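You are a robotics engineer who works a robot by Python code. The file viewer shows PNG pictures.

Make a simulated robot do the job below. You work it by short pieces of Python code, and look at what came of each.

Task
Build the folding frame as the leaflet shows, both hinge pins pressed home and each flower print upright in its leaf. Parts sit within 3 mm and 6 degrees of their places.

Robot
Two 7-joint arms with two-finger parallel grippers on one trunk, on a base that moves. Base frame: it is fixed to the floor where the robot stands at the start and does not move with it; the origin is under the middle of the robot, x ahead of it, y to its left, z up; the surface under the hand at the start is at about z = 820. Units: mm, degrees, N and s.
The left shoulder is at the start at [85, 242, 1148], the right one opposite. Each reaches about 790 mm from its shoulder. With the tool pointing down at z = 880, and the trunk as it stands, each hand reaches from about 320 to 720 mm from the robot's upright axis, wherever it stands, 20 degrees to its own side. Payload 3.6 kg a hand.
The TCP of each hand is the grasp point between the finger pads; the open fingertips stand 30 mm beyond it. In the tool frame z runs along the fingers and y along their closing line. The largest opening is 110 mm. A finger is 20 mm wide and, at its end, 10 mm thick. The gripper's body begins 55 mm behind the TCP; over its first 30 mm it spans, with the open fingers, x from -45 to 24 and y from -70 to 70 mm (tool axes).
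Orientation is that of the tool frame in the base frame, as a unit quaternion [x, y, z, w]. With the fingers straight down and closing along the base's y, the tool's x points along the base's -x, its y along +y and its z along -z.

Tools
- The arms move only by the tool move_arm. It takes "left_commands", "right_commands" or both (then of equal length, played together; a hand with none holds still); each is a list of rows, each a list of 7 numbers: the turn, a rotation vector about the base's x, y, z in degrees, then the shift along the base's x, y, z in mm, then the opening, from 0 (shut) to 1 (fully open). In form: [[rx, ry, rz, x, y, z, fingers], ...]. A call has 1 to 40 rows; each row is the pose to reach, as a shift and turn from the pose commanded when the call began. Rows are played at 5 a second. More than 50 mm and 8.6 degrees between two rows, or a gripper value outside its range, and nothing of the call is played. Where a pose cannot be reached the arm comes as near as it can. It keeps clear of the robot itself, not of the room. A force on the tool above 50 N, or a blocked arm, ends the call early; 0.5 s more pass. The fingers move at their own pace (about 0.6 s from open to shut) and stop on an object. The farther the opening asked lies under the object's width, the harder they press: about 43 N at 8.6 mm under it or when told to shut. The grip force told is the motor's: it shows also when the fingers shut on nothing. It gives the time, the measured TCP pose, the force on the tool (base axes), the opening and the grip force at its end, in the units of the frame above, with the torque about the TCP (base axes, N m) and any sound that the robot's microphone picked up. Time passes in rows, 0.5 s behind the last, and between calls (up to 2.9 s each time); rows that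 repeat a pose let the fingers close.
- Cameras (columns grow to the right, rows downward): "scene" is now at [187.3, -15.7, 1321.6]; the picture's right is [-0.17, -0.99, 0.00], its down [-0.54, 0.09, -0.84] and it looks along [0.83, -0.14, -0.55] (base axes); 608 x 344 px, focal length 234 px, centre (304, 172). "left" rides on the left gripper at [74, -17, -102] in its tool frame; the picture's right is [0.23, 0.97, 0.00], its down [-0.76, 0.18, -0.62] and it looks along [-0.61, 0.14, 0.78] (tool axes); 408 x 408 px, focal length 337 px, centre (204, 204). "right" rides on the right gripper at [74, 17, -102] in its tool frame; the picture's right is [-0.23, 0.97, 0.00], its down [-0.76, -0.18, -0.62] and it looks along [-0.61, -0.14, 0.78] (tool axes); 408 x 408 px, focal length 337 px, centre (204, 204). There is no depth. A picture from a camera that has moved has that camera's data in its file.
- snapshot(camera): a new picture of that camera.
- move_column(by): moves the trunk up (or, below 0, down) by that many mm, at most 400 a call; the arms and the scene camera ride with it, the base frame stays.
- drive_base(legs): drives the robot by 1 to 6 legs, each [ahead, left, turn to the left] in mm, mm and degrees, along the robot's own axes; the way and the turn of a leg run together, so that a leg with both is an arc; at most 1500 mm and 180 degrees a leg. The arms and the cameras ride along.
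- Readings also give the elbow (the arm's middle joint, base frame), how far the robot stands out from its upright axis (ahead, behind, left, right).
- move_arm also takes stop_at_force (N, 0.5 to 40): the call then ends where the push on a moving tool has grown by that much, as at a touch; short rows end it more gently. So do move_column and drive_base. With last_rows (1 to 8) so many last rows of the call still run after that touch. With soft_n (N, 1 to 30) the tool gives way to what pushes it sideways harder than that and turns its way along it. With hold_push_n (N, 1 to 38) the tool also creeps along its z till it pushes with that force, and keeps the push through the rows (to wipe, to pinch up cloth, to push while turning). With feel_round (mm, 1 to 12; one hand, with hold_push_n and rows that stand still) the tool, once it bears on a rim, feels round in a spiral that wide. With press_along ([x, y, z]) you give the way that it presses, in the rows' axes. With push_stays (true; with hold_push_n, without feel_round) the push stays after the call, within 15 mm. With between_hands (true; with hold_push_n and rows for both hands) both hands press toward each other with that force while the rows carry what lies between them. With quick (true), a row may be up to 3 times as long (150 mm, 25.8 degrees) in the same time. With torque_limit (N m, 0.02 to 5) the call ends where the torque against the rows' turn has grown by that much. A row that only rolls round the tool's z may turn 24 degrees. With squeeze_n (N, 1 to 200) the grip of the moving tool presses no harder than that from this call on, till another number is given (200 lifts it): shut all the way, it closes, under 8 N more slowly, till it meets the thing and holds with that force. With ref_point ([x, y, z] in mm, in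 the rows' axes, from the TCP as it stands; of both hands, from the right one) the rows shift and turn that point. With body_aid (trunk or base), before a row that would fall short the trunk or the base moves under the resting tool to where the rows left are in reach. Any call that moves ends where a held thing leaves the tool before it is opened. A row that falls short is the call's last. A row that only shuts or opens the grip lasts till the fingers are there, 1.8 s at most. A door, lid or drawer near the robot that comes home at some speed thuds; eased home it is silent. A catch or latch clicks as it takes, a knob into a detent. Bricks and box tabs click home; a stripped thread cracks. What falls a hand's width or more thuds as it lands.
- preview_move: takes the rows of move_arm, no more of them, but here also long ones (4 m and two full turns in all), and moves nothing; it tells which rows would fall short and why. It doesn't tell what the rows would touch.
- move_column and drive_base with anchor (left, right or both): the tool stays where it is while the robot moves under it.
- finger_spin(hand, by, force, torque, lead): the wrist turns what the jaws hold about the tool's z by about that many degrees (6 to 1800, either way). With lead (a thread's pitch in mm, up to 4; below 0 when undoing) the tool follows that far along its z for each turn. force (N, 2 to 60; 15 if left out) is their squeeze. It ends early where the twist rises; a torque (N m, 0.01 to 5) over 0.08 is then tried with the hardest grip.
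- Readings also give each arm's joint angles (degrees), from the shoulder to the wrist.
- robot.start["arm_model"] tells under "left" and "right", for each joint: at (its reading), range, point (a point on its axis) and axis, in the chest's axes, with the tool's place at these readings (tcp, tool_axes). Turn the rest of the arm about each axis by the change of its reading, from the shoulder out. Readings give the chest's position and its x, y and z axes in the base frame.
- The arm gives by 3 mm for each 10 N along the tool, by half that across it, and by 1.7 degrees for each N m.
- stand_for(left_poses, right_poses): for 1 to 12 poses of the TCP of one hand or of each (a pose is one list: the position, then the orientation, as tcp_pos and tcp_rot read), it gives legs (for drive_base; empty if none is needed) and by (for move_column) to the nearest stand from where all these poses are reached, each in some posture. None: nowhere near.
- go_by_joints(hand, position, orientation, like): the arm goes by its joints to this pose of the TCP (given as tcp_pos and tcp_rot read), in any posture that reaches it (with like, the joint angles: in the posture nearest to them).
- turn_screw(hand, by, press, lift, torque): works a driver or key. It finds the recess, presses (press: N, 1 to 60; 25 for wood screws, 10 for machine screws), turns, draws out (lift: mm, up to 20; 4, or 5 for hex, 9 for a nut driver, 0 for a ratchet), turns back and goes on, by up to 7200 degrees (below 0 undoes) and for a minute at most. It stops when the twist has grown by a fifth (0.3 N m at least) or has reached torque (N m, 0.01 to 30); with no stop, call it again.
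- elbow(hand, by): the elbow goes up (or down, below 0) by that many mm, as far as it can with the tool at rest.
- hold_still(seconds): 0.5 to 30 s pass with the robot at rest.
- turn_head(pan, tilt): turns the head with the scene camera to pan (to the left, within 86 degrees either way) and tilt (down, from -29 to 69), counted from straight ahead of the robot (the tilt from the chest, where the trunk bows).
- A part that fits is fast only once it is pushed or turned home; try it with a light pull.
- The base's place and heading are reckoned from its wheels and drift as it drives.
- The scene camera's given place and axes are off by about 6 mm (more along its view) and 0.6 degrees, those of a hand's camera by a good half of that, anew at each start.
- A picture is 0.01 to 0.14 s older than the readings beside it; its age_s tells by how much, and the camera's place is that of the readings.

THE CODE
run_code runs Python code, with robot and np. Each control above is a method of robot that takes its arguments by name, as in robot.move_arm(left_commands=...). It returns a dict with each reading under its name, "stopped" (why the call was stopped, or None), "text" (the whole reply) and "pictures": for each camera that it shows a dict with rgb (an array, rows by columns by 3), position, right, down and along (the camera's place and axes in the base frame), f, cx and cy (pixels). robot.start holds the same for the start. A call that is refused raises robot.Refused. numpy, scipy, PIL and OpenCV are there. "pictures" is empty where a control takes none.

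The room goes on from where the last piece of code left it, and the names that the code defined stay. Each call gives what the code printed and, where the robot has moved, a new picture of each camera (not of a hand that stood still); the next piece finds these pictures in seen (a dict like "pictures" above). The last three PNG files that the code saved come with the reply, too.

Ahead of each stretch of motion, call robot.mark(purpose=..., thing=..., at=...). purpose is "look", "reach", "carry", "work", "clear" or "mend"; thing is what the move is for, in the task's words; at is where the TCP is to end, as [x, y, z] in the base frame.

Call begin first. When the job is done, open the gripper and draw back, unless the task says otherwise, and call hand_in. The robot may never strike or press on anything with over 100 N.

Request:
begin()

```text
The code runs in /workdir/runs/start0.
t: 0.0
left_tcp_pos: [480.6, 198.0, 1171.0]
left_tcp_rot: [0.0, 1.0, 0.001, 0.001]
left_force: [0.8, -0.7, -0.5]
left_wrist_torque: [-0.01, -0.01, -0.02]
left_gripper_width: 110.3
left_grasp_force: 0.0
left_joint angles: [135.4, 38.9, -99.4, 94.3, 162.4, -125.8, 100.2]
left_elbow: [299.1, 413.3, 1292.7]
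right_tcp_pos: [459.8, -227.6, 1161.8]
right_tcp_rot: [0.0, 1.0, -0.001, 0.0]
right_force: [1.5, -0.1, 0.1]
right_wrist_torque: [-0.01, 0.0, 0.01]
right_gripper_width: 110.2
right_grasp_force: 0.1
right_joint angles: [136.5, 45.8, -100.3, 101.3, -106.5, 125.4, -168.3]
right_elbow: [280.0, -446.3, 1283.9]
trunk travel left (down, up): [-265.0, 498.0]
robot x, y, heading: [0.1, 1.2, 0.0]
stands out: [535.0, 270.0, 485.0, 515.0]
chest position: [65.1, 1.0, 1152.4]
chest axes: [[0.9834, 0.0, -0.1813], [0.0, 1.0, 0.0], [0.1813, 0.0, 0.9834]]
head pan, tilt: [-9.6, 33.1]
at 0 s; pictures: scene, right, left
```

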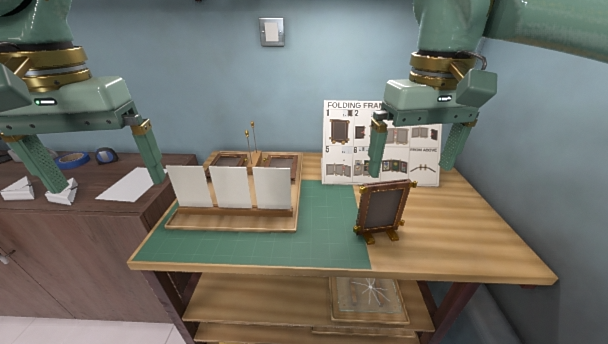

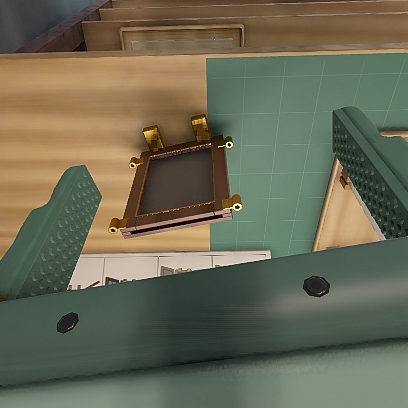

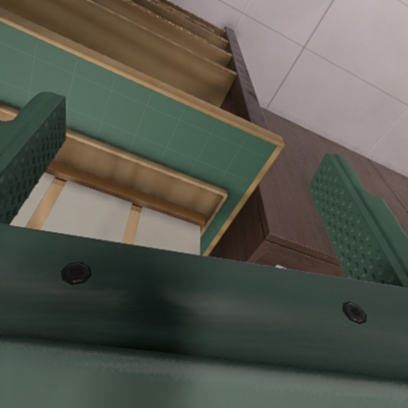

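```python
import numpy as np, cv2
from PIL import Image
print(robot.start.keys())
P=robot.start['pictures']
for k,v in P.items():
    print(k,{a:(b if a!='rgb' else b.shape) for a,b in v.items()})
def crop(p,box,s=4,name='c.png'):
    im=Image.fromarray(p['rgb']).crop(box)
    im=im.resize((im.width*s,im.height*s),Image.BICUBIC); im.save(name)
crop(P['scene'],(310,90,460,250),7,'a.png')
crop(P['scene'],(150,110,320,245),7,'b.png')
print(robot.start['arm_model'])
print(robot.start['text'])
```

```text
dict_keys(['stopped', 'text', 't', 'left_tcp_pos', 'left_tcp_rot', 'left_force', 'left_wrist_torque', 'left_gripper_width', 'left_grasp_force', 'left_joint angles', 'left_elbow', 'right_tcp_pos', 'right_tcp_rot', 'right_force', 'right_wrist_torque', 'right_gripper_width', 'right_grasp_force', 'right_joint angles', 'right_elbow', 'trunk travel left (down, up)', 'robot x, y, heading', 'stands out', 'chest position', 'chest axes', 'head pan, tilt', 'pictures', 'arm_model'])
scene {'position': array([ 187.3,  -15.7, 1321.6]), 'right': array([-1.668e-01, -9.860e-01,  1.000e-04]), 'down': array([-0.5395,  0.0912, -0.837 ]), 'along': array([ 0.8253, -0.1397, -0.5472]), 'f': 233.9, 'cx': 304.0, 'cy': 172.0, 'age_s': 0.074, 'rgb': (344, 608, 3)}
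right {'position': array([ 385.4, -209.3, 1263.4]), 'right': array([2.273e-01, 9.738e-01, 6.000e-04]), 'down': array([ 0.7612, -0.178 ,  0.6236]), 'along': array([ 0.6074, -0.1413, -0.7817]), 'f': 336.9, 'cx': 204.0, 'cy': 204.0, 'age_s': 0.075, 'rgb': (408, 408, 3)}
left {'position': array([ 405. ,  180.7, 1274.2]), 'right': array([-2.263e-01,  9.741e-01, -3.000e-04]), 'down': array([0.7629, 0.1774, 0.6218]), 'along': array([ 0.6056,  0.1404, -0.7832]), 'f': 336.9, 'cx': 204.0, 'cy': 204.0, 'age_s': 0.095, 'rgb': (408, 408, 3)}
{'left': {'at': [135.45, 38.93, -99.37, 94.35, 162.41, -125.78, 100.24], 'range': [[-66.0, 170.0], [-23.0, 147.0], [-147.0, 147.0], [2.0, 144.0], [-164.0, 164.0], [-164.0, 164.0], [-172.0, 172.0]], 'point': [[19.3, 173.7, 0.2], [19.3, 241.7, 0.2], [70.3, 300.5, 52.1], [205.5, 415.4, 182.8], [269.4, 357.1, 225.9], [368.9, 197.8, 281.7], [378.8, 197.9, 227.6]], 'axis': [[0.0, -1.0, 0.0], [-0.713, 0.0, 0.7011], [-0.5454, -0.6284, -0.5547], [0.6318, 0.1266, -0.7647], [-0.5078, 0.813, -0.285], [-0.9288, 0.1534, 0.3374], [-0.1813, -0.0001, 0.9834]], 'slides': [False, False, False, False, False, False, False], 'tcp': [403.3, 197.9, 94.9], 'tool_axes': [[-0.9834, -0.0007, -0.1813], [-0.0007, 1.0, 0.0], [0.1813, 0.0001, -0.9834]]}, 'right': {'at': [136.51, 45.75, -100.35, 101.32, -106.46, 125.41, -168.25], 'range': [[-66.0, 170.0], [-23.0, 147.0], [-147.0, 147.0], [2.0, 144.0], [-164.0, 164.0], [-164.0, 164.0], [-172.0, 172.0]], 'point': [[19.3, -173.7, 0.2], [19.3, -241.7, 0.2], [64.2, -308.7, 47.6], [187.0, -445.2, 169.5], [251.1, -386.7, 212.1], [350.8, -227.4, 267.1], [360.8, -227.4, 213.0]], 'axis': [[0.0, -1.0, 0.0], [0.7259, 0.0, -0.6879], [0.48, -0.7163, 0.5065], [-0.6255, 0.1254, 0.7701], [0.5089, 0.8137, 0.281], [-0.083, 0.8476, -0.5241], [0.1812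, -0.0002, -0.9834]], 'slides': [False, False, False, False, False, False, False], 'tcp': [385.2, -227.4, 80.3], 'tool_axes': [[-0.9834, -0.0003, -0.1812], [-0.0003, 1.0, -0.0003], [0.1812, -0.0002, -0.9834]]}}
t: 0.0
left_tcp_pos: [480.6, 198.0, 1171.0]
left_tcp_rot: [0.0, 1.0, 0.001, 0.001]
left_force: [0.8, -0.7, -0.5]
left_wrist_torque: [-0.01, -0.01, -0.02]
left_gripper_width: 110.3
left_grasp_force: 0.0
left_joint angles: [135.4, 38.9, -99.4, 94.3, 162.4, -125.8, 100.2]
left_elbow: [299.1, 413.3, 1292.7]
right_tcp_pos: [459.8, -227.6, 1161.8]
right_tcp_rot: [0.0, 1.0, -0.001, 0.0]
right_force: [1.5, -0.1, 0.1]
right_wrist_torque: [-0.01, 0.0, 0.01]
right_gripper_width: 110.2
right_grasp_force: 0.1
right_joint angles: [136.5, 45.8, -100.3, 101.3, -106.5, 125.4, -168.3]
right_elbow: [280.0, -446.3, 1283.9]
trunk travel left (down, up): [-265.0, 498.0]
robot x, y, heading: [0.1, 1.2, 0.0]
stands out: [535.0, 270.0, 485.0, 515.0]
chest position: [65.1, 1.0, 1152.4]
chest axes: [[0.9834, 0.0, -0.1813], [0.0, 1.0, 0.0], [0.1813, 0.0, 0.9834]]
head pan, tilt: [-9.6, 33.1]
at 0 s; pictures: a.png, b.png
```

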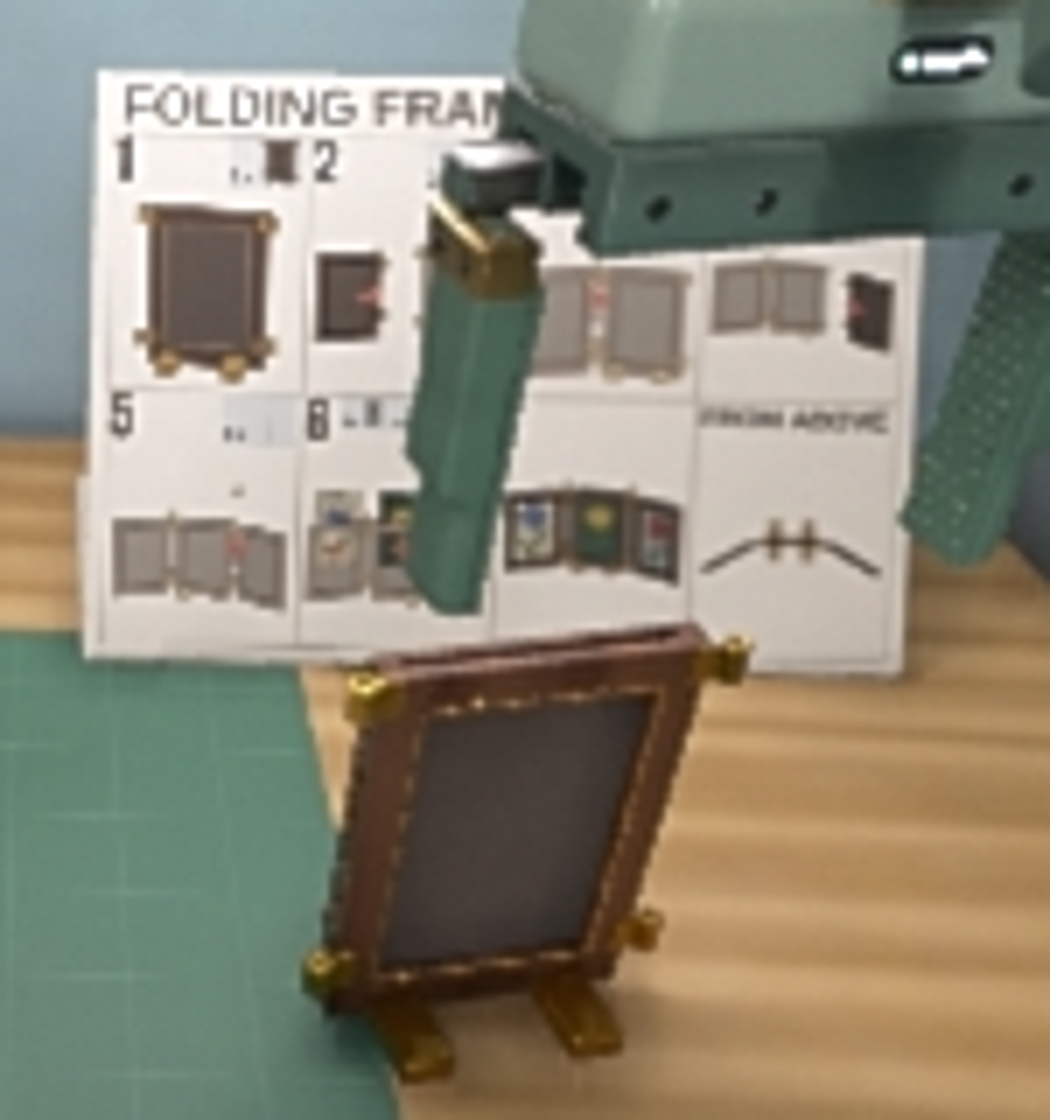

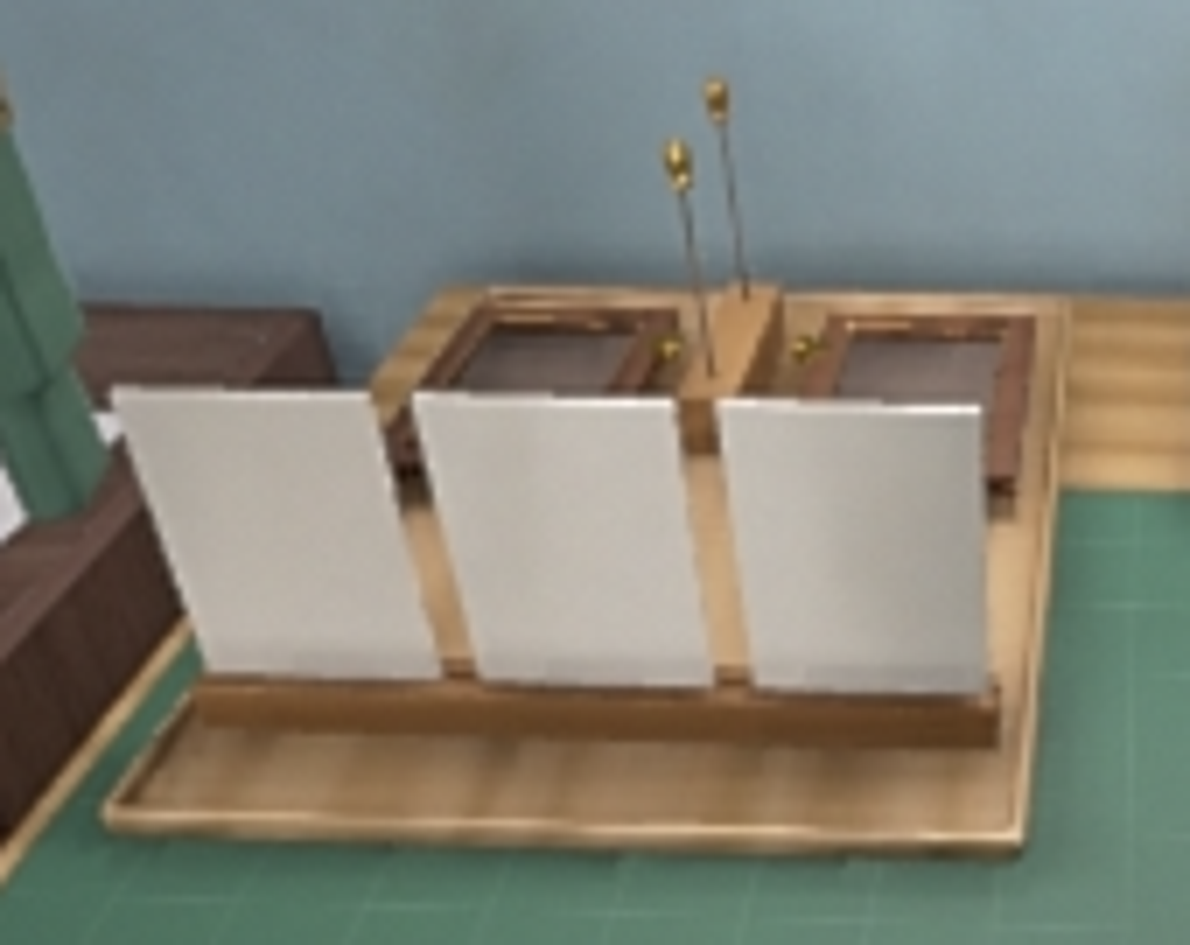

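```python
from scipy.spatial.transform import Rotation as Rot
np.set_printoptions(precision=1,suppress=True)
def ray(p,u,v):
    d=p['along']+p['right']*(u-p['cx'])/p['f']+p['down']*(v-p['cy'])/p['f']
    return np.array(p['position'],float),d/np.linalg.norm(d)
def onz(p,u,v,z):
    o,d=ray(p,u,v); return o+d*(z-o[2])/d[2]
def proj(p,X):
    X=np.array(X,float)-p['position']; w=X@p['along']
    return np.stack([p['cx']+p['f']*(X@p['right'])/w,p['cy']+p['f']*(X@p['down'])/w],-1)
def tri(obs):
    A=np.zeros((3,3));b=np.zeros(3);R=[]
    for p,u,v in obs:
        o,d=ray(p,u,v);M=np.eye(3)-np.outer(d,d);A+=M;b+=M@o;R.append((o,M))
    X=np.linalg.solve(A,b)
    return X,[round(float(np.linalg.norm(M@(X-o))),1) for o,M in R]
S0=P['scene'];R0=P['right'];L0=P['left']
for n,(u,v) in dict(tFL=(128,262),tFR=(557,279),trayFL=(165,227),trayFR=(296,231),trayBL=(218,152),trayBR=(302,153),lfL=(322,184),lfR=(439,186),foot1=(371,243),foot2=(395,240),rackL=(178,214),rackR=(292,217)).items():
    print(n,onz(S0,u,v,820))
print('kn TL',tri([(S0,310+372/7,90+693/7),(R0,237,207)]))
print('kn TR',tri([(S0,310+733/7,90+655/7),(R0,113,229)]))
print('kn BL',tri([(S0,310+322/7,90+968/7),(R0,229,144)]))
print('kn BR',tri([(S0,310+645/7,90+925/7),(R0,133,164)]))
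crop(R0,(90,100,260,250),6,'a.png')
crop(L0,(0,100,260,280),4,'b.png')
```

```text
tFL [616.1 352.  820. ]
tFR [ 402.  -643.8  820. ]
trayFL [725.  299.6 820. ]
trayFR [647.  -70.6 820. ]
trayBL [1170.9  211.1  820. ]
trayBR [1098.5 -160.9  820. ]
lfL [ 854.3 -195.   820. ]
lfR [ 772.5 -606.4  820. ]
foot1 [ 571.5 -262.6  820. ]
foot2 [ 570.3 -330.9  820. ]
rackL [775.7 277.6 820. ]
rackR [704.4 -66.4 820. ]
kn TL (array([ 610.9, -229. ,  981.2]), [5.3, 5.3])
kn TR (array([ 628.9, -381.4,  962.8]), [2.9, 2.9])
kn BL (array([ 611.4, -229.1,  844. ]), [3.9, 3.9])
kn BR (array([ 620.7, -374.9,  831.2]), [2.0, 2.0])
at 0 s; pictures: a.png, b.png
```

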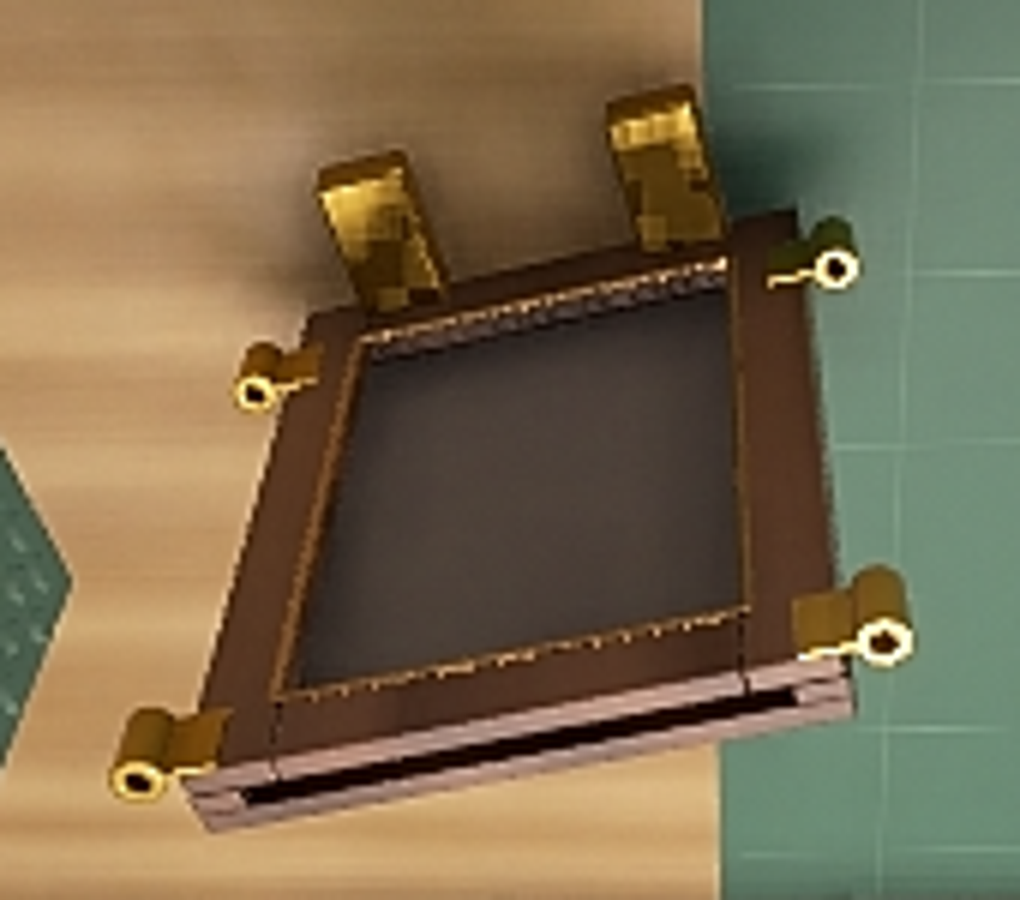

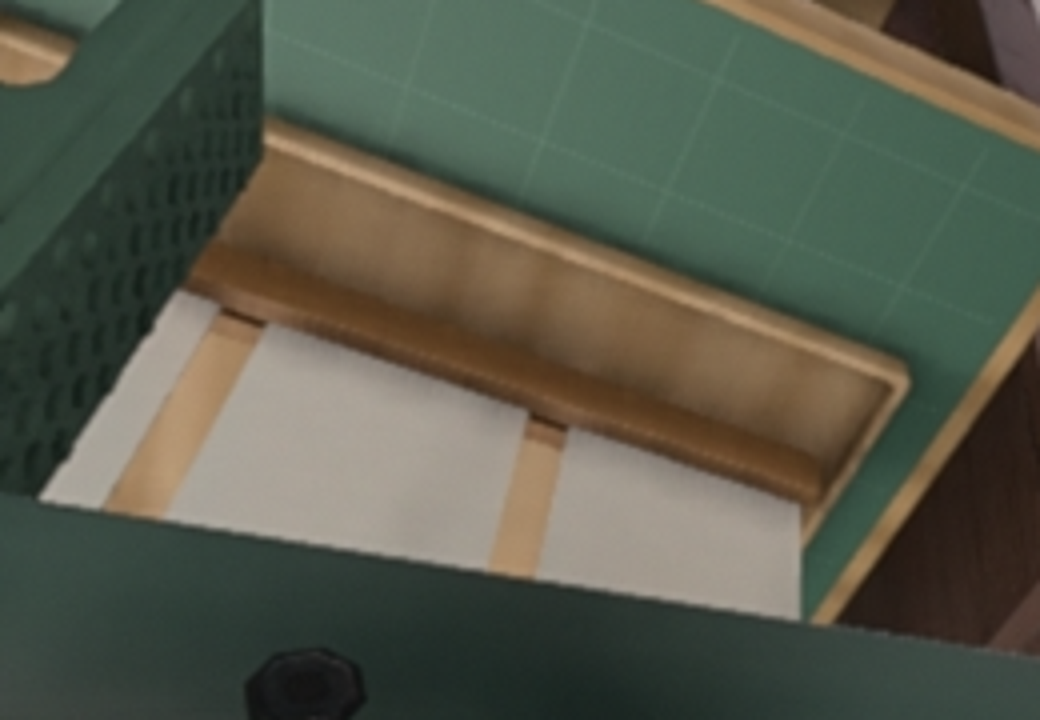

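```python
a=np.radians(-12.1); U=np.array([np.cos(a),np.sin(a),0]); V=np.array([-np.sin(a),np.cos(a),0]); Z=np.array([0,0,1.])
def uv(X): return np.array([X@U,X@V,X[2]])
def xy(u,v,z): return u*U+v*V+z*Z
for z in (835,850,865,880):
    print(z,[uv(onz(S0,u,v,z)) for u,v in [(218.3,154),(247,154.3),(269.3,155.1),(297.9,155.3),(295,178.3),(206,177)]])
for n,(u,v) in dict(tFL=(128,262),tFR=(557,279),trayFL=(165,227),trayFR=(296,231),trayBL=(218,152),trayBR=(302,153),lfL=(322,184),lfR=(439,186)).items():
    print(n,uv(onz(S0,u,v,820)))
RD=Rot.from_quat([0,1,0,0])
def Rz(d): return Rot.from_rotvec([0,0,np.radians(d)])
def Ry(d): return Rot.from_rotvec([0,np.radians(d),0])
def Rx(d): return Rot.from_rotvec([np.radians(d),0,0])
def pose(p,R): return list(map(float,p))+list(map(float,R.as_quat()))
for u in (850,950,1050):
    r=robot.stand_for(left_poses=[pose(xy(u,350,870),Rz(-12)*RD)]); print(u,r['text'])
```

```text
835 [array([1055.5,  431.4,  835. ]), array([1058.3,  307.2,  835. ]), array([1055.5,  210.2,  835. ]), array([1059.1,   88. ,  835. ]), array([886.6,  87.3, 835. ]), array([880.7, 415.2, 835. ])]
850 [array([1028.7,  418.8,  850. ]), array([1031.4,  298.4,  850. ]), array([1028.7,  204.5,  850. ]), array([1032.2,   86. ,  850. ]), array([865. ,  85.3, 850. ]), array([859.3, 403.2, 850. ])]
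865 [array([1001.9,  406.2,  865. ]), array([1004.5,  289.7,  865. ]), array([1001.9,  198.7,  865. ]), array([1005.3,   84. ,  865. ]), array([843.5,  83.4, 865. ]), array([837.9, 391.1, 865. ])]
880 [array([975.1, 393.7, 880. ]), array([977.7, 281. , 880. ]), array([975.1, 193. , 880. ]), array([978.4,  82. , 880. ]), array([821.9,  81.4, 880. ]), array([816.5, 379. , 880. ])]
tFL [528.7 473.4 820. ]
tFR [ 528.  -545.2  820. ]
trayFL [646.1 444.9 820. ]
trayFR [647.4  66.6 820. ]
trayBL [1100.7  451.8  820. ]
trayBR [1107.8   73.   820. ]
lfL [876.2 -11.5 820. ]
lfR [ 882.4 -431.   820. ]
850 legs: [[225.0, 0.0, 0.0], [0.0, 0.0, -15.0]]
by: -200.0
950 legs: [[300.0, 75.0, 0.0], [0.0, 0.0, -30.0]]
by: -100.0
1050 legs: [[300.0, 150.0, 0.0], [0.0, 0.0, -60.0]]
by: -200.0
at 0 s; pictures: scene
```

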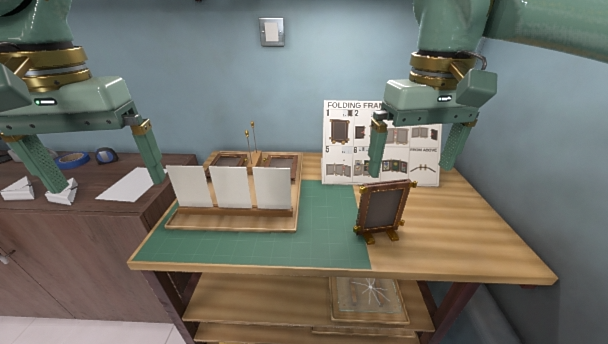

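```python
def crop(p,box,s=4,name='c.png',gamma=1.0,grid=0):
    rgb=p['rgb'] if isinstance(p,dict) else p
    im=np.array(Image.fromarray(rgb).crop(box).resize(((box[2]-box[0])*s,(box[3]-box[1])*s),Image.BICUBIC))
    if gamma!=1: im=(255*(im/255.)**gamma).astype(np.uint8)
    im=np.ascontiguousarray(im)
    if grid:
        for x in range((box[0]//grid+1)*grid,box[2],grid):
            X=int((x-box[0])*s); cv2.line(im,(X,0),(X,10),(255,0,0),1); cv2.putText(im,str(x),(X-12,22),0,0.4,(255,0,0),1)
        for y in range((box[1]//grid+1)*grid,box[3],grid):
            Y=int((y-box[1])*s); cv2.line(im,(0,Y),(10,Y),(255,0,0),1); cv2.putText(im,str(y),(12,Y+4),0,0.4,(255,0,0),1)
    Image.fromarray(im).save(name)
    return im
crop(S0,(380,0,608,344),3,'a.png',0.6,20)
crop(S0,(100,220,560,344),3,'b.png',0.6,20);
```

```text
at 0 s; pictures: a.png, b.png
```

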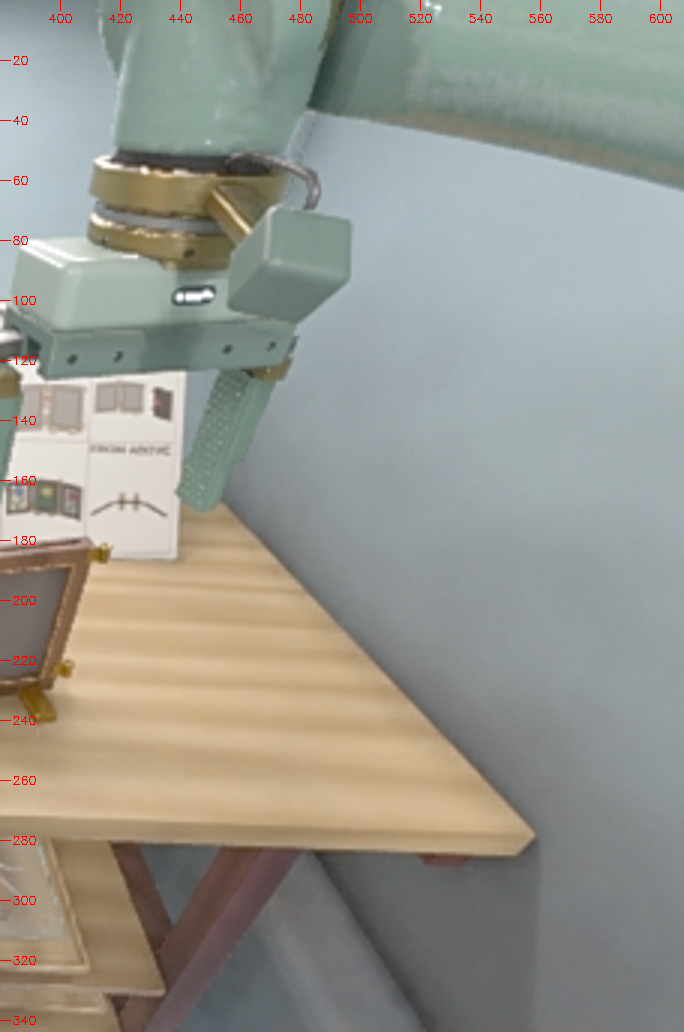

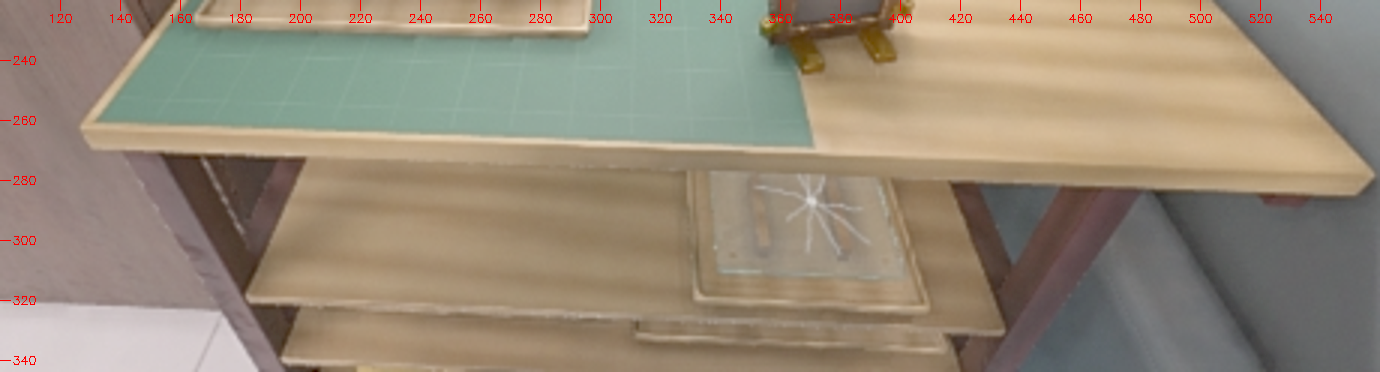

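```python
print([uv(onz(S0,u,v,z)) for u,v,z in [(485,284,100),(522,344,100),(470,305,0),(495,344,0)]])
def Tool(yaw=0,pitch=0,roll=0):
    # pitch: fingers lifted forward from straight down; yaw about base z; roll about the fingers
    return Rz(yaw)*Ry(-pitch)*RD*Rz(roll)
print(Tool(0,45).as_matrix().round(2))
for u,v,z,pt in [(1100,355,870,0),(1200,355,870,0),(1300,355,870,0),(1500,355,870,0),(950,355,870,45),(1000,355,870,45),(1100,355,870,45),(1200,355,870,45)]:
    r=robot.stand_for(left_poses=[pose(xy(u,v,z),Tool(-12,pt))]); print(u,pt,r['text'].replace('\n',' '))
```

```text
[array([ 970.3, -940.3,  100. ]), array([ 685.4, -934.7,  100. ]), array([ 905.1, -862.6,    0. ]), array([ 720.6, -882.1,    0. ])]
[[-0.7  0.   0.7]
 [ 0.   1.   0. ]
 [-0.7  0.  -0.7]]
1100 0 legs: [[300.0, 150.0, 0.0], [0.0, 0.0, -60.0]] by: -200.0
1200 0 legs: None by: None
1300 0 legs: None by: None
1500 0 legs: None by: None
950 45 legs: [[225.0, -75.0, 0.0]] by: -200.0
1000 45 legs: [[225.0, 0.0, 0.0], [0.0, 0.0, -15.0]] by: -200.0
1100 45 legs: [[300.0, 75.0, 0.0], [0.0, 0.0, -30.0]] by: -100.0
1200 45 legs: [[300.0, 150.0, 0.0], [0.0, 0.0, -60.0]] by: -200.0
at 0 s; pictures: scene
```

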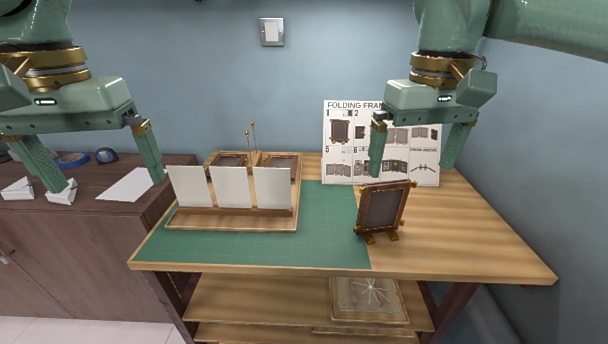

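```python
robot.mark(purpose="reach",thing="left leaf",at=[735,140,1171])
r=robot.drive_base(legs=[[245,72,-12]])
print(r['text'])
```

```text
t: 3.8
left_tcp_pos: [761.0, 137.8, 1171.4]
left_tcp_rot: [0.108, 0.994, 0.0, -0.001]
left_force: [0.2, 0.3, 1.3]
left_wrist_torque: [0.01, 0.0, -0.03]
left_gripper_width: 110.3
left_grasp_force: 0.0
left_joint angles: [135.4, 38.9, -99.4, 94.2, 162.4, -125.8, 100.2]
left_elbow: [633.6, 391.2, 1293.7]
right_tcp_pos: [648.3, -272.4, 1160.1]
right_tcp_rot: [0.107, 0.994, 0.0, 0.0]
right_force: [0.2, 0.2, -0.6]
right_wrist_torque: [-0.01, -0.01, 0.02]
right_gripper_width: 110.2
right_grasp_force: 0.1
right_joint angles: [136.5, 45.7, -100.3, 101.3, -106.4, 125.4, -168.2]
right_elbow: [428.6, -447.3, 1283.7]
trunk travel left (down, up): [-265.0, 498.0]
robot x, y, heading: [247.8, 48.6, -12.4]
stands out: [536.0, 318.0, 486.0, 514.0]
chest position: [314.4, 34.0, 1152.8]
chest axes: [[0.9607, -0.2102, -0.1814], [0.2137, 0.9769, -0.0005], [0.1774, -0.0383, 0.9834]]
head pan, tilt: [-9.6, 33.1]
at 4 s; pictures: scene, right, left
```

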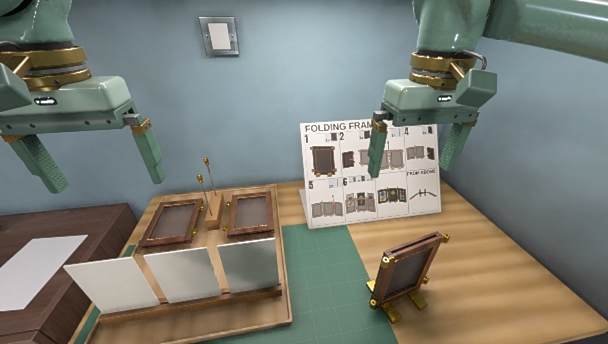

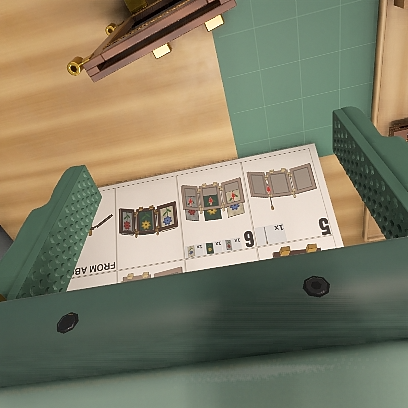

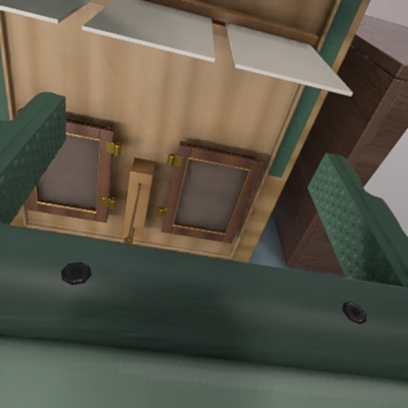

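```python
S1,R1,L1=seen['scene'],seen['right'],seen['left']
im=crop(R1,(80,135,345,290),5,'a.png'); Image.fromarray(im[::-1,::-1]).save('a.png')
crop(L1,(10,100,290,260),5,'b.png',0.8,20)
crop(S1,(295,115,450,235),8,'c.png');
```

```text
at 4 s; pictures: a.png, b.png, c.png
```

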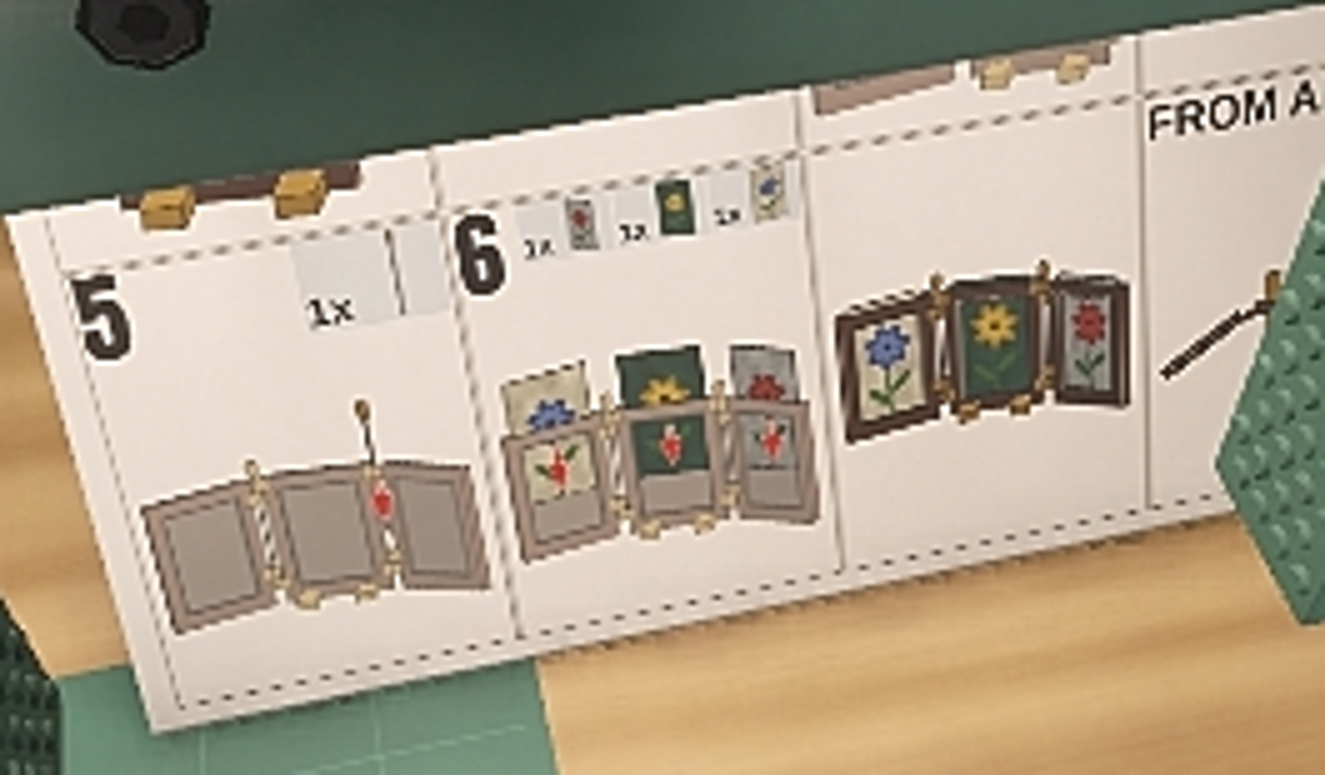

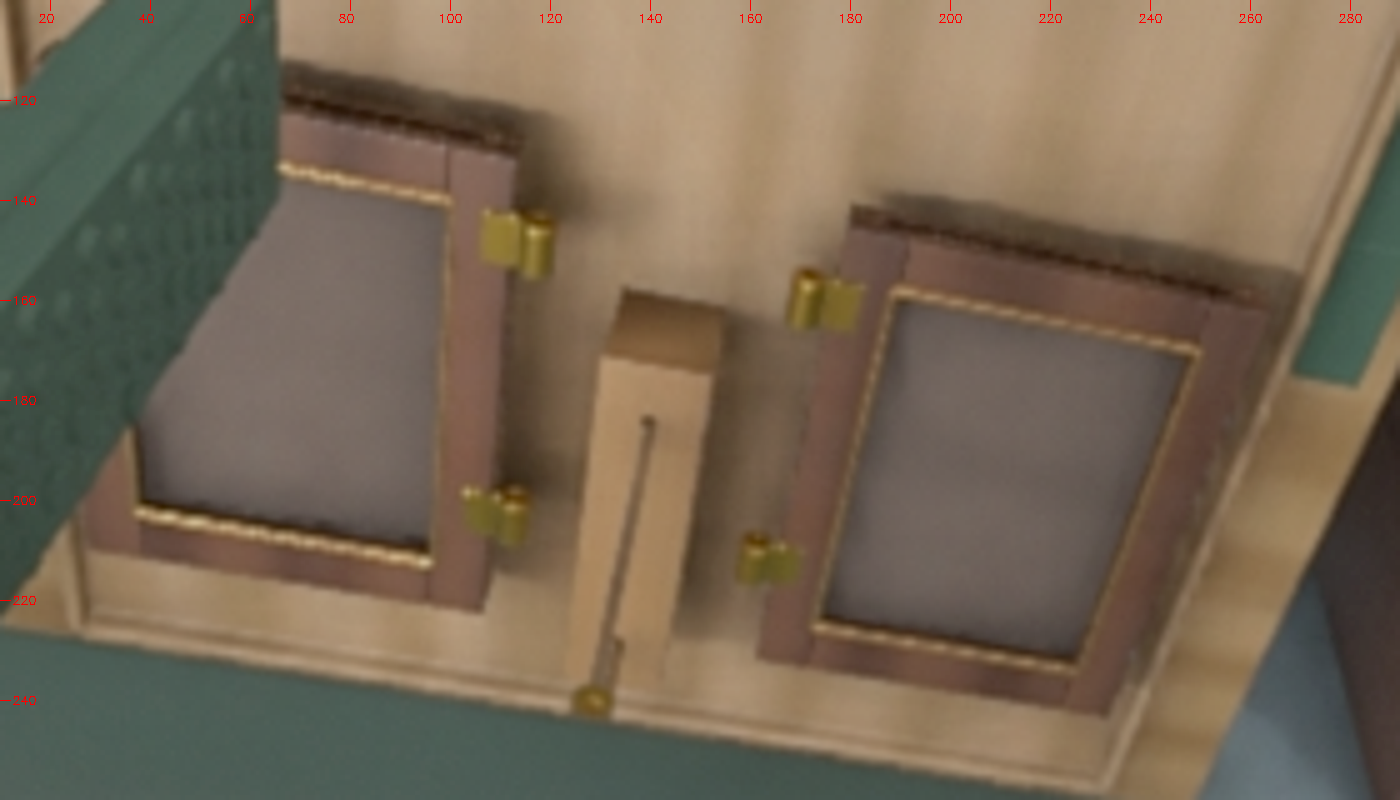

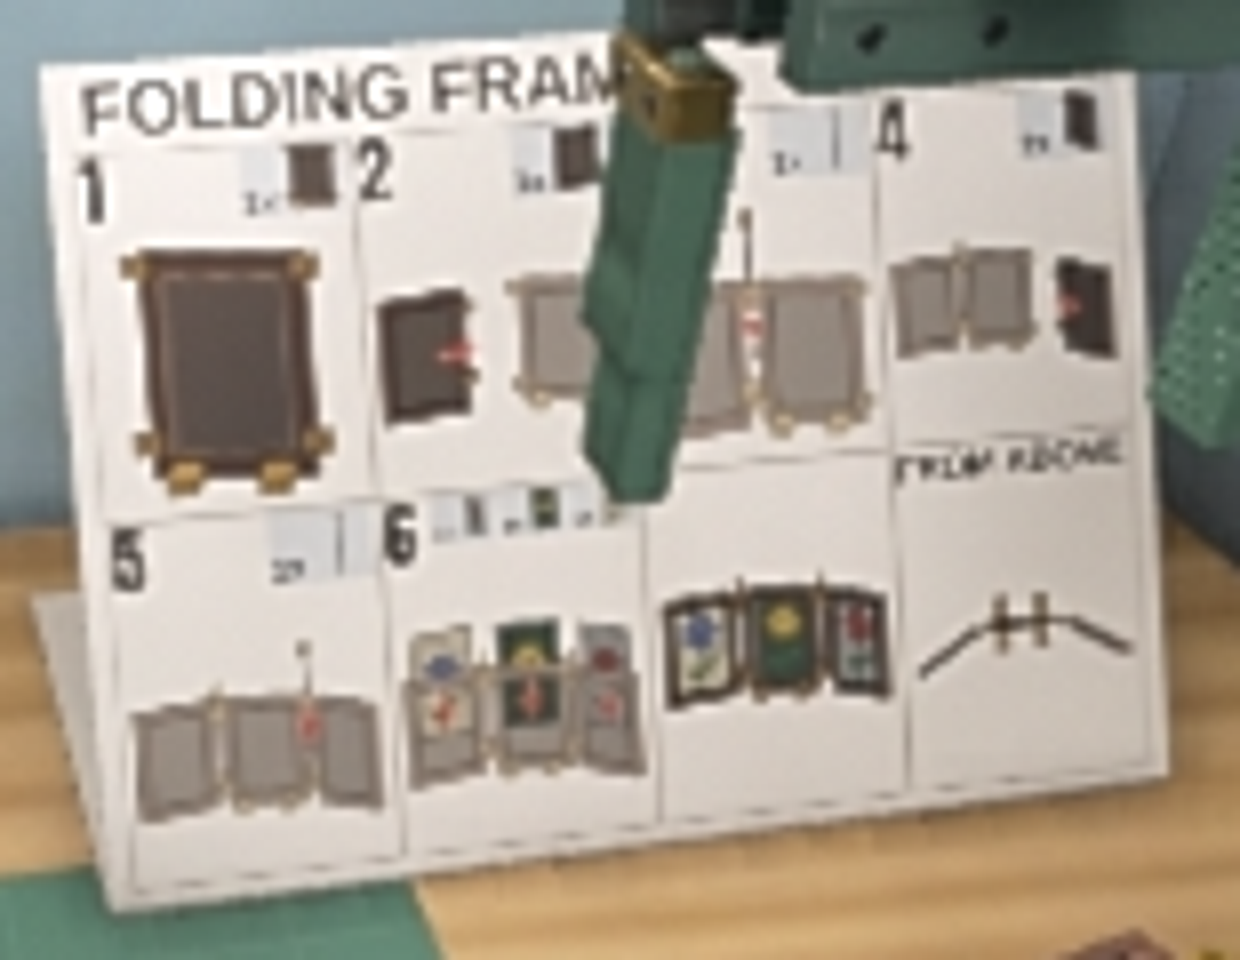

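```python
crop(S1,(125,145,295,265),8,'a.png',0.8,10)
crop(S1,(355,220,460,330),9,'b.png',0.8,10)
crop(L1,(0,0,408,120),3,'c.png',0.8,20);
```

```text
at 4 s; pictures: a.png, b.png, c.png
```

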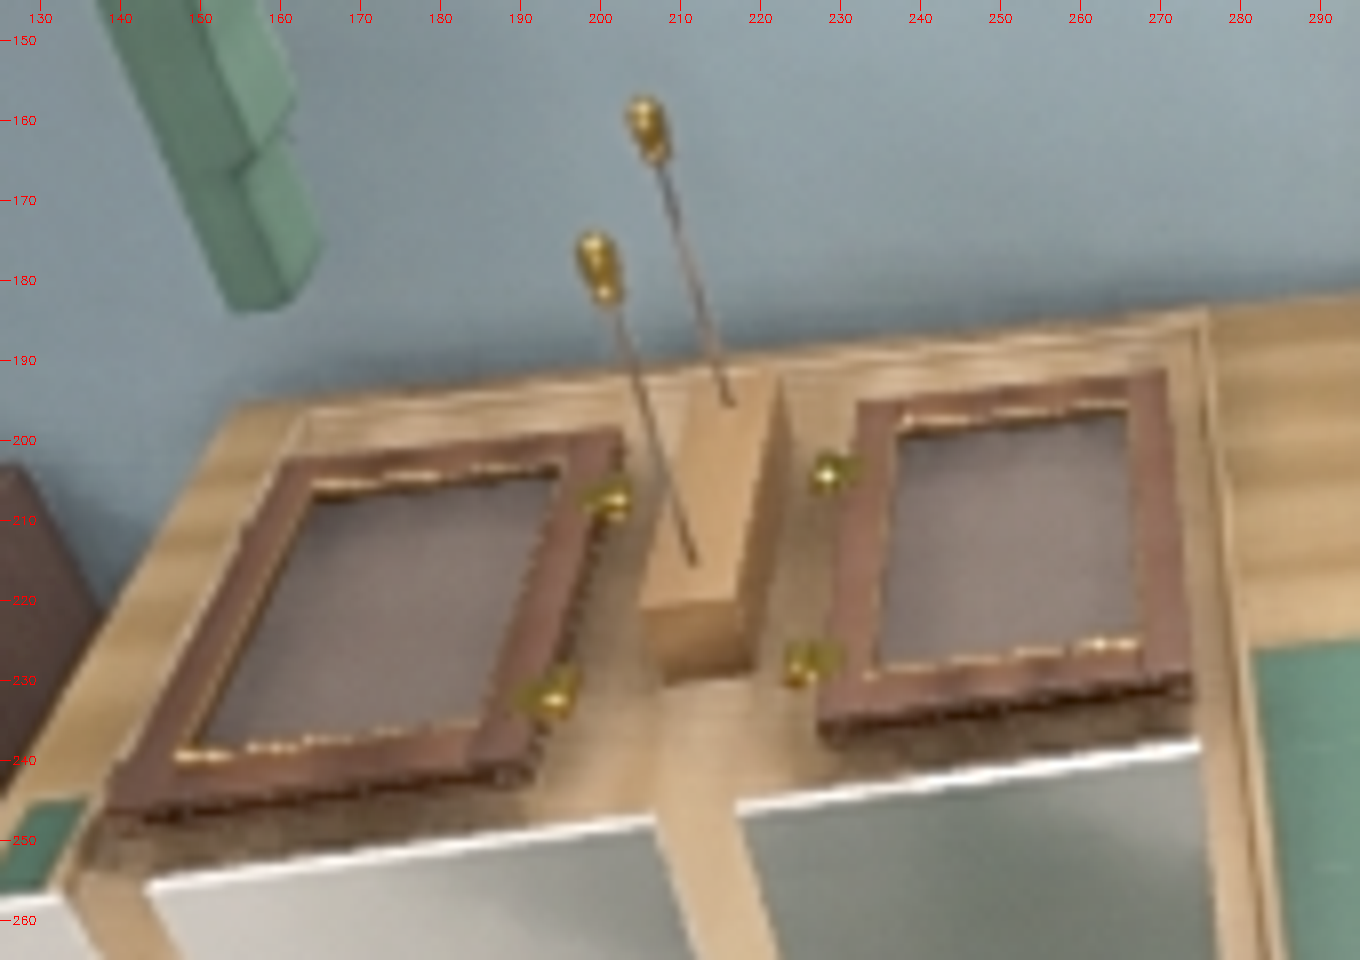

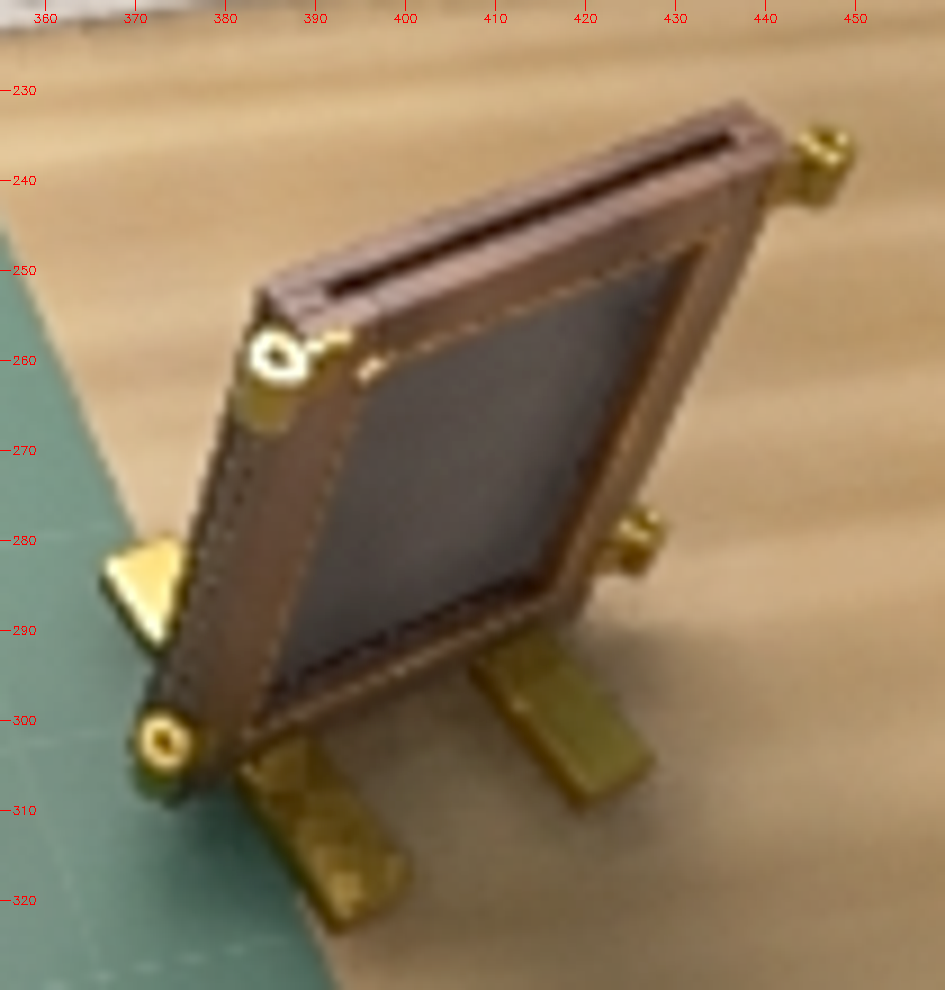

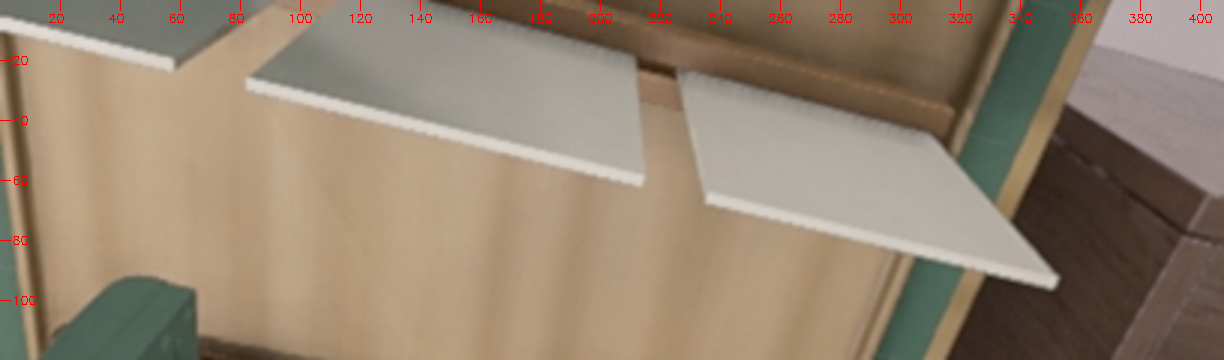

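```python
def T(name,*obs):
    X,e=tri(obs); print(name,'xyz',X,'uv',uv(X),e); return X
T('LL farL',(S1,160,202),(L1,231.5,243)); T('LL farL',(S0,218.3,154),(L1,231.5,243))
T('LL farR',(S1,202.8,198.5),(L1,161.5,231.5)); T('LL farR',(S0,247,154.3),(L1,161.5,231.5))
T('LL nearR',(S1,191.5,240),(L1,180.5,145))
T('LL nearL',(S1,138,245.5),(L1,263.5,161.5))
T('RL farL',(S1,232.3,195.2),(L1,106.5,222))
T('RL farR',(S1,271,191),(L1,27.5,210))
T('RL nearL',(S1,227,234),(L1,113.5,131))
T('pin1 base',(S1,211.7,215.5),(L1,139.6,184.3))
T('pin2 base',(S1,216.2,195.7),(L1,133.8,228.7))
T('pin1 head',(S1,199,175.5),(L1,128.5,240))
T('pin1 head',(S1,199,175.5),(S0,150+677/7,110+148/7))
T('block bottom',(S1,208,230.5),(L1,155,162.3))
T('block top',(S1,205,220.8),(L1,153,174.5))
T('block top',(S1,216.8,219.5),(L1,130.5,171))
T('LL kn near',(S1,194.5,231.5),(L1,171,160))
T('LL kn far',(S1,202,207.5),(L1,160.7,212))
T('RL kn near',(S1,225,228),(L1,117.5,149.5))
T('RL kn far',(S1,228.3,204),(L1,113,203))
T('print mid TL',(S1,143,255.5),(L1,214,60.5))
T('print mid TR',(S1,206.7,247.3),(L1,82.5,28))
T('print R TL',(S1,217,246),(L1,58,21.5))
T('print L TL',(S1,64,266),(L1,352,94.5))
T('kn TR',(S1,446.5,235.5),(R1,74,69))
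T('kn TR',(S0,310+735/7,90+648/7),(R0,113,230))
T('kn TL',(S1,385.8,259.5),(R0,237.3,207))
T('kn TR',(S1,446.5,235.5),(R0,113,230))
T('kn BL',(S1,373,302),(R0,229.3,144.7))
T('kn BR',(S1,426,278),(R0,132.5,165.7));
```

```text
LL farL xyz [1096.3  191.7  859.2] uv [1031.8  417.3  859.2] [2.7, 2.7]
LL farL xyz [1117.1  195.7  839.1] uv [1051.3  425.5  839.1] [3.6, 3.6]
LL farR xyz [1075.8   72.   852.8] uv [1036.8  295.9  852.8] [3.5, 3.5]
LL farR xyz [1081.3   72.7  847.3] uv [1042.1  297.7  847.3] [4.5, 4.5]
LL nearR xyz [916.1 107.4 846. ] uv [873.2 297.  846. ] [1.4, 1.4]
LL nearL xyz [935.5 226.5 856.5] uv [867.2 417.6 856.5] [1.2, 1.2]
RL farL xyz [1049.8  -15.6  859.2] uv [1029.7  204.8  859.2] [3.4, 3.4]
RL farR xyz [1022.6 -133.9  862.3] uv [1027.9   83.4  862.3] [4.2, 4.2]
RL nearL xyz [888.4  19.5 860.4] uv [864.6 205.3 860.4] [1.4, 1.4]
pin1 base xyz [966.9  48.9 868.8] uv [935.2 250.5 868.8] [3.7, 3.7]
pin2 base xyz [1054.9   30.3  868.1] uv [1025.2  250.8  868.1] [4.2, 4.2]
pin1 head xyz [ 952.    54.1 1006. ] uv [ 919.5  252.4 1006. ] [2.9, 2.9]
pin1 head xyz [986.9  55.9 987.8] uv [953.2 261.5 987.8] [0.1, 0.1]
block bottom xyz [953.8  67.7 829.4] uv [918.5 266.1 829.4] [3.2, 3.2]
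block top xyz [952.2  68.2 867. ] uv [916.8 266.3 867. ] [1.9, 1.9]
block top xyz [945.   37.7 868.4] uv [916.2 234.9 868.4] [2.8, 2.8]
LL kn near xyz [931.2  95.6 859.7] uv [890.5 288.7 859.7] [3.3, 3.3]
LL kn far xyz [1029.4   74.7  855.7] uv [990.9 288.8 855.7] [4.4, 4.4]
RL kn near xyz [917.   21.1 856.9] uv [892.2 212.9 856.9] [3.0, 3.0]
RL kn far xyz [1009.6    1.2  860.1] uv [986.9 212.8 860.1] [3.1, 3.1]
print mid TL xyz [760.6 146.5 992.6] uv [713.  302.7 992.6] [1.1, 1.1]
print mid TR xyz [738.3  47.3 993.6] uv [712.  201.  993.6] [1.3, 1.3]
print R TL xyz [734.   30.5 994.4] uv [711.3 183.6 994.4] [1.4, 1.4]
print L TL xyz [788.7 264.7 988.4] uv [715.7 424.1 988.4] [0.5, 0.5]
kn TR xyz [ 610.2 -370.5  979.8] uv [ 674.3 -234.3  979.8] [0.1, 0.1]
kn TR xyz [ 625.8 -378.8  968.5] uv [ 691.3 -239.2  968.5] [2.9, 2.9]
kn TL xyz [ 606.3 -224.8  990.8] uv [640.  -92.7 990.8] [2.2, 2.2]
kn TR xyz [ 607.6 -363.1  989.8] uv [ 670.2 -227.6  989.8] [2.8, 2.8]
kn BL xyz [ 606.7 -225.4  857.5] uv [640.5 -93.2 857.5] [1.9, 1.9]
kn BR xyz [ 608.7 -364.7  854.7] uv [ 671.6 -229.   854.7] [3.0, 3.0]
at 4 s; pictures: none, as the robot has not moved
```

```python
def sf(**k):
    r=robot.stand_for(**k); return r['text'].replace('\n',' ')
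for pt in (0,10,20):
    print('R leaf',pt,sf(right_poses=[pose(xy(948,91,872),Tool(-12,pt)),pose(xy(948,91,1000),Tool(-12,pt))]))
print('L pin',sf(left_poses=[pose(xy(935,251,1012),Tool(-12)),pose(xy(935,251,1070),Tool(-12))]))
print('both',sf(right_poses=[pose(xy(948,91,872),Tool(-12,0)),pose(xy(948,91,1000),Tool(-12,0))],left_poses=[pose(xy(935,251,1012),Tool(-12)),pose(xy(935,251,1070),Tool(-12))]))
print('L leaf',sf(left_poses=[pose(xy(948,411,872),Tool(-12,0)),pose(xy(948,411,1000),Tool(-12,0))]))
print('R pin2',sf(right_poses=[pose(xy(1025,251,1012),Tool(-12)),pose(xy(1025,251,1070),Tool(-12))]))
print('both2',sf(left_poses=[pose(xy(948,411,872),Tool(-12,0)),pose(xy(948,411,1000),Tool(-12,0))],right_poses=[pose(xy(1025,251,1012),Tool(-12)),pose(xy(1025,251,1070),Tool(-12))]))
print('both2b',sf(right_poses=[pose(xy(948,411,872),Tool(-12,0)),pose(xy(948,411,1000),Tool(-12,0))],left_poses=[pose(xy(1025,251,1012),Tool(-12)),pose(xy(1025,251,1070),Tool(-12))]))
```

```text
R leaf 0 legs: [[0.0, 0.0, 60.0]] by: 0.0
R leaf 10 legs: [[0.0, 75.0, 0.0], [0.0, 0.0, 30.0]] by: -100.0
R leaf 20 legs: [[0.0, 0.0, 30.0]] by: -100.0
L pin legs: [[0.0, 0.0, -60.0]] by: 0.0
both legs: None by: None
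L leaf legs: [[0.0, 150.0, 0.0], [0.0, 0.0, -60.0]] by: 0.0
R pin2 legs: [[0.0, 150.0, 0.0], [0.0, 0.0, 60.0]] by: 0.0
both2 legs: None by: None
both2b legs: None by: None
at 4 s; pictures: scene
```

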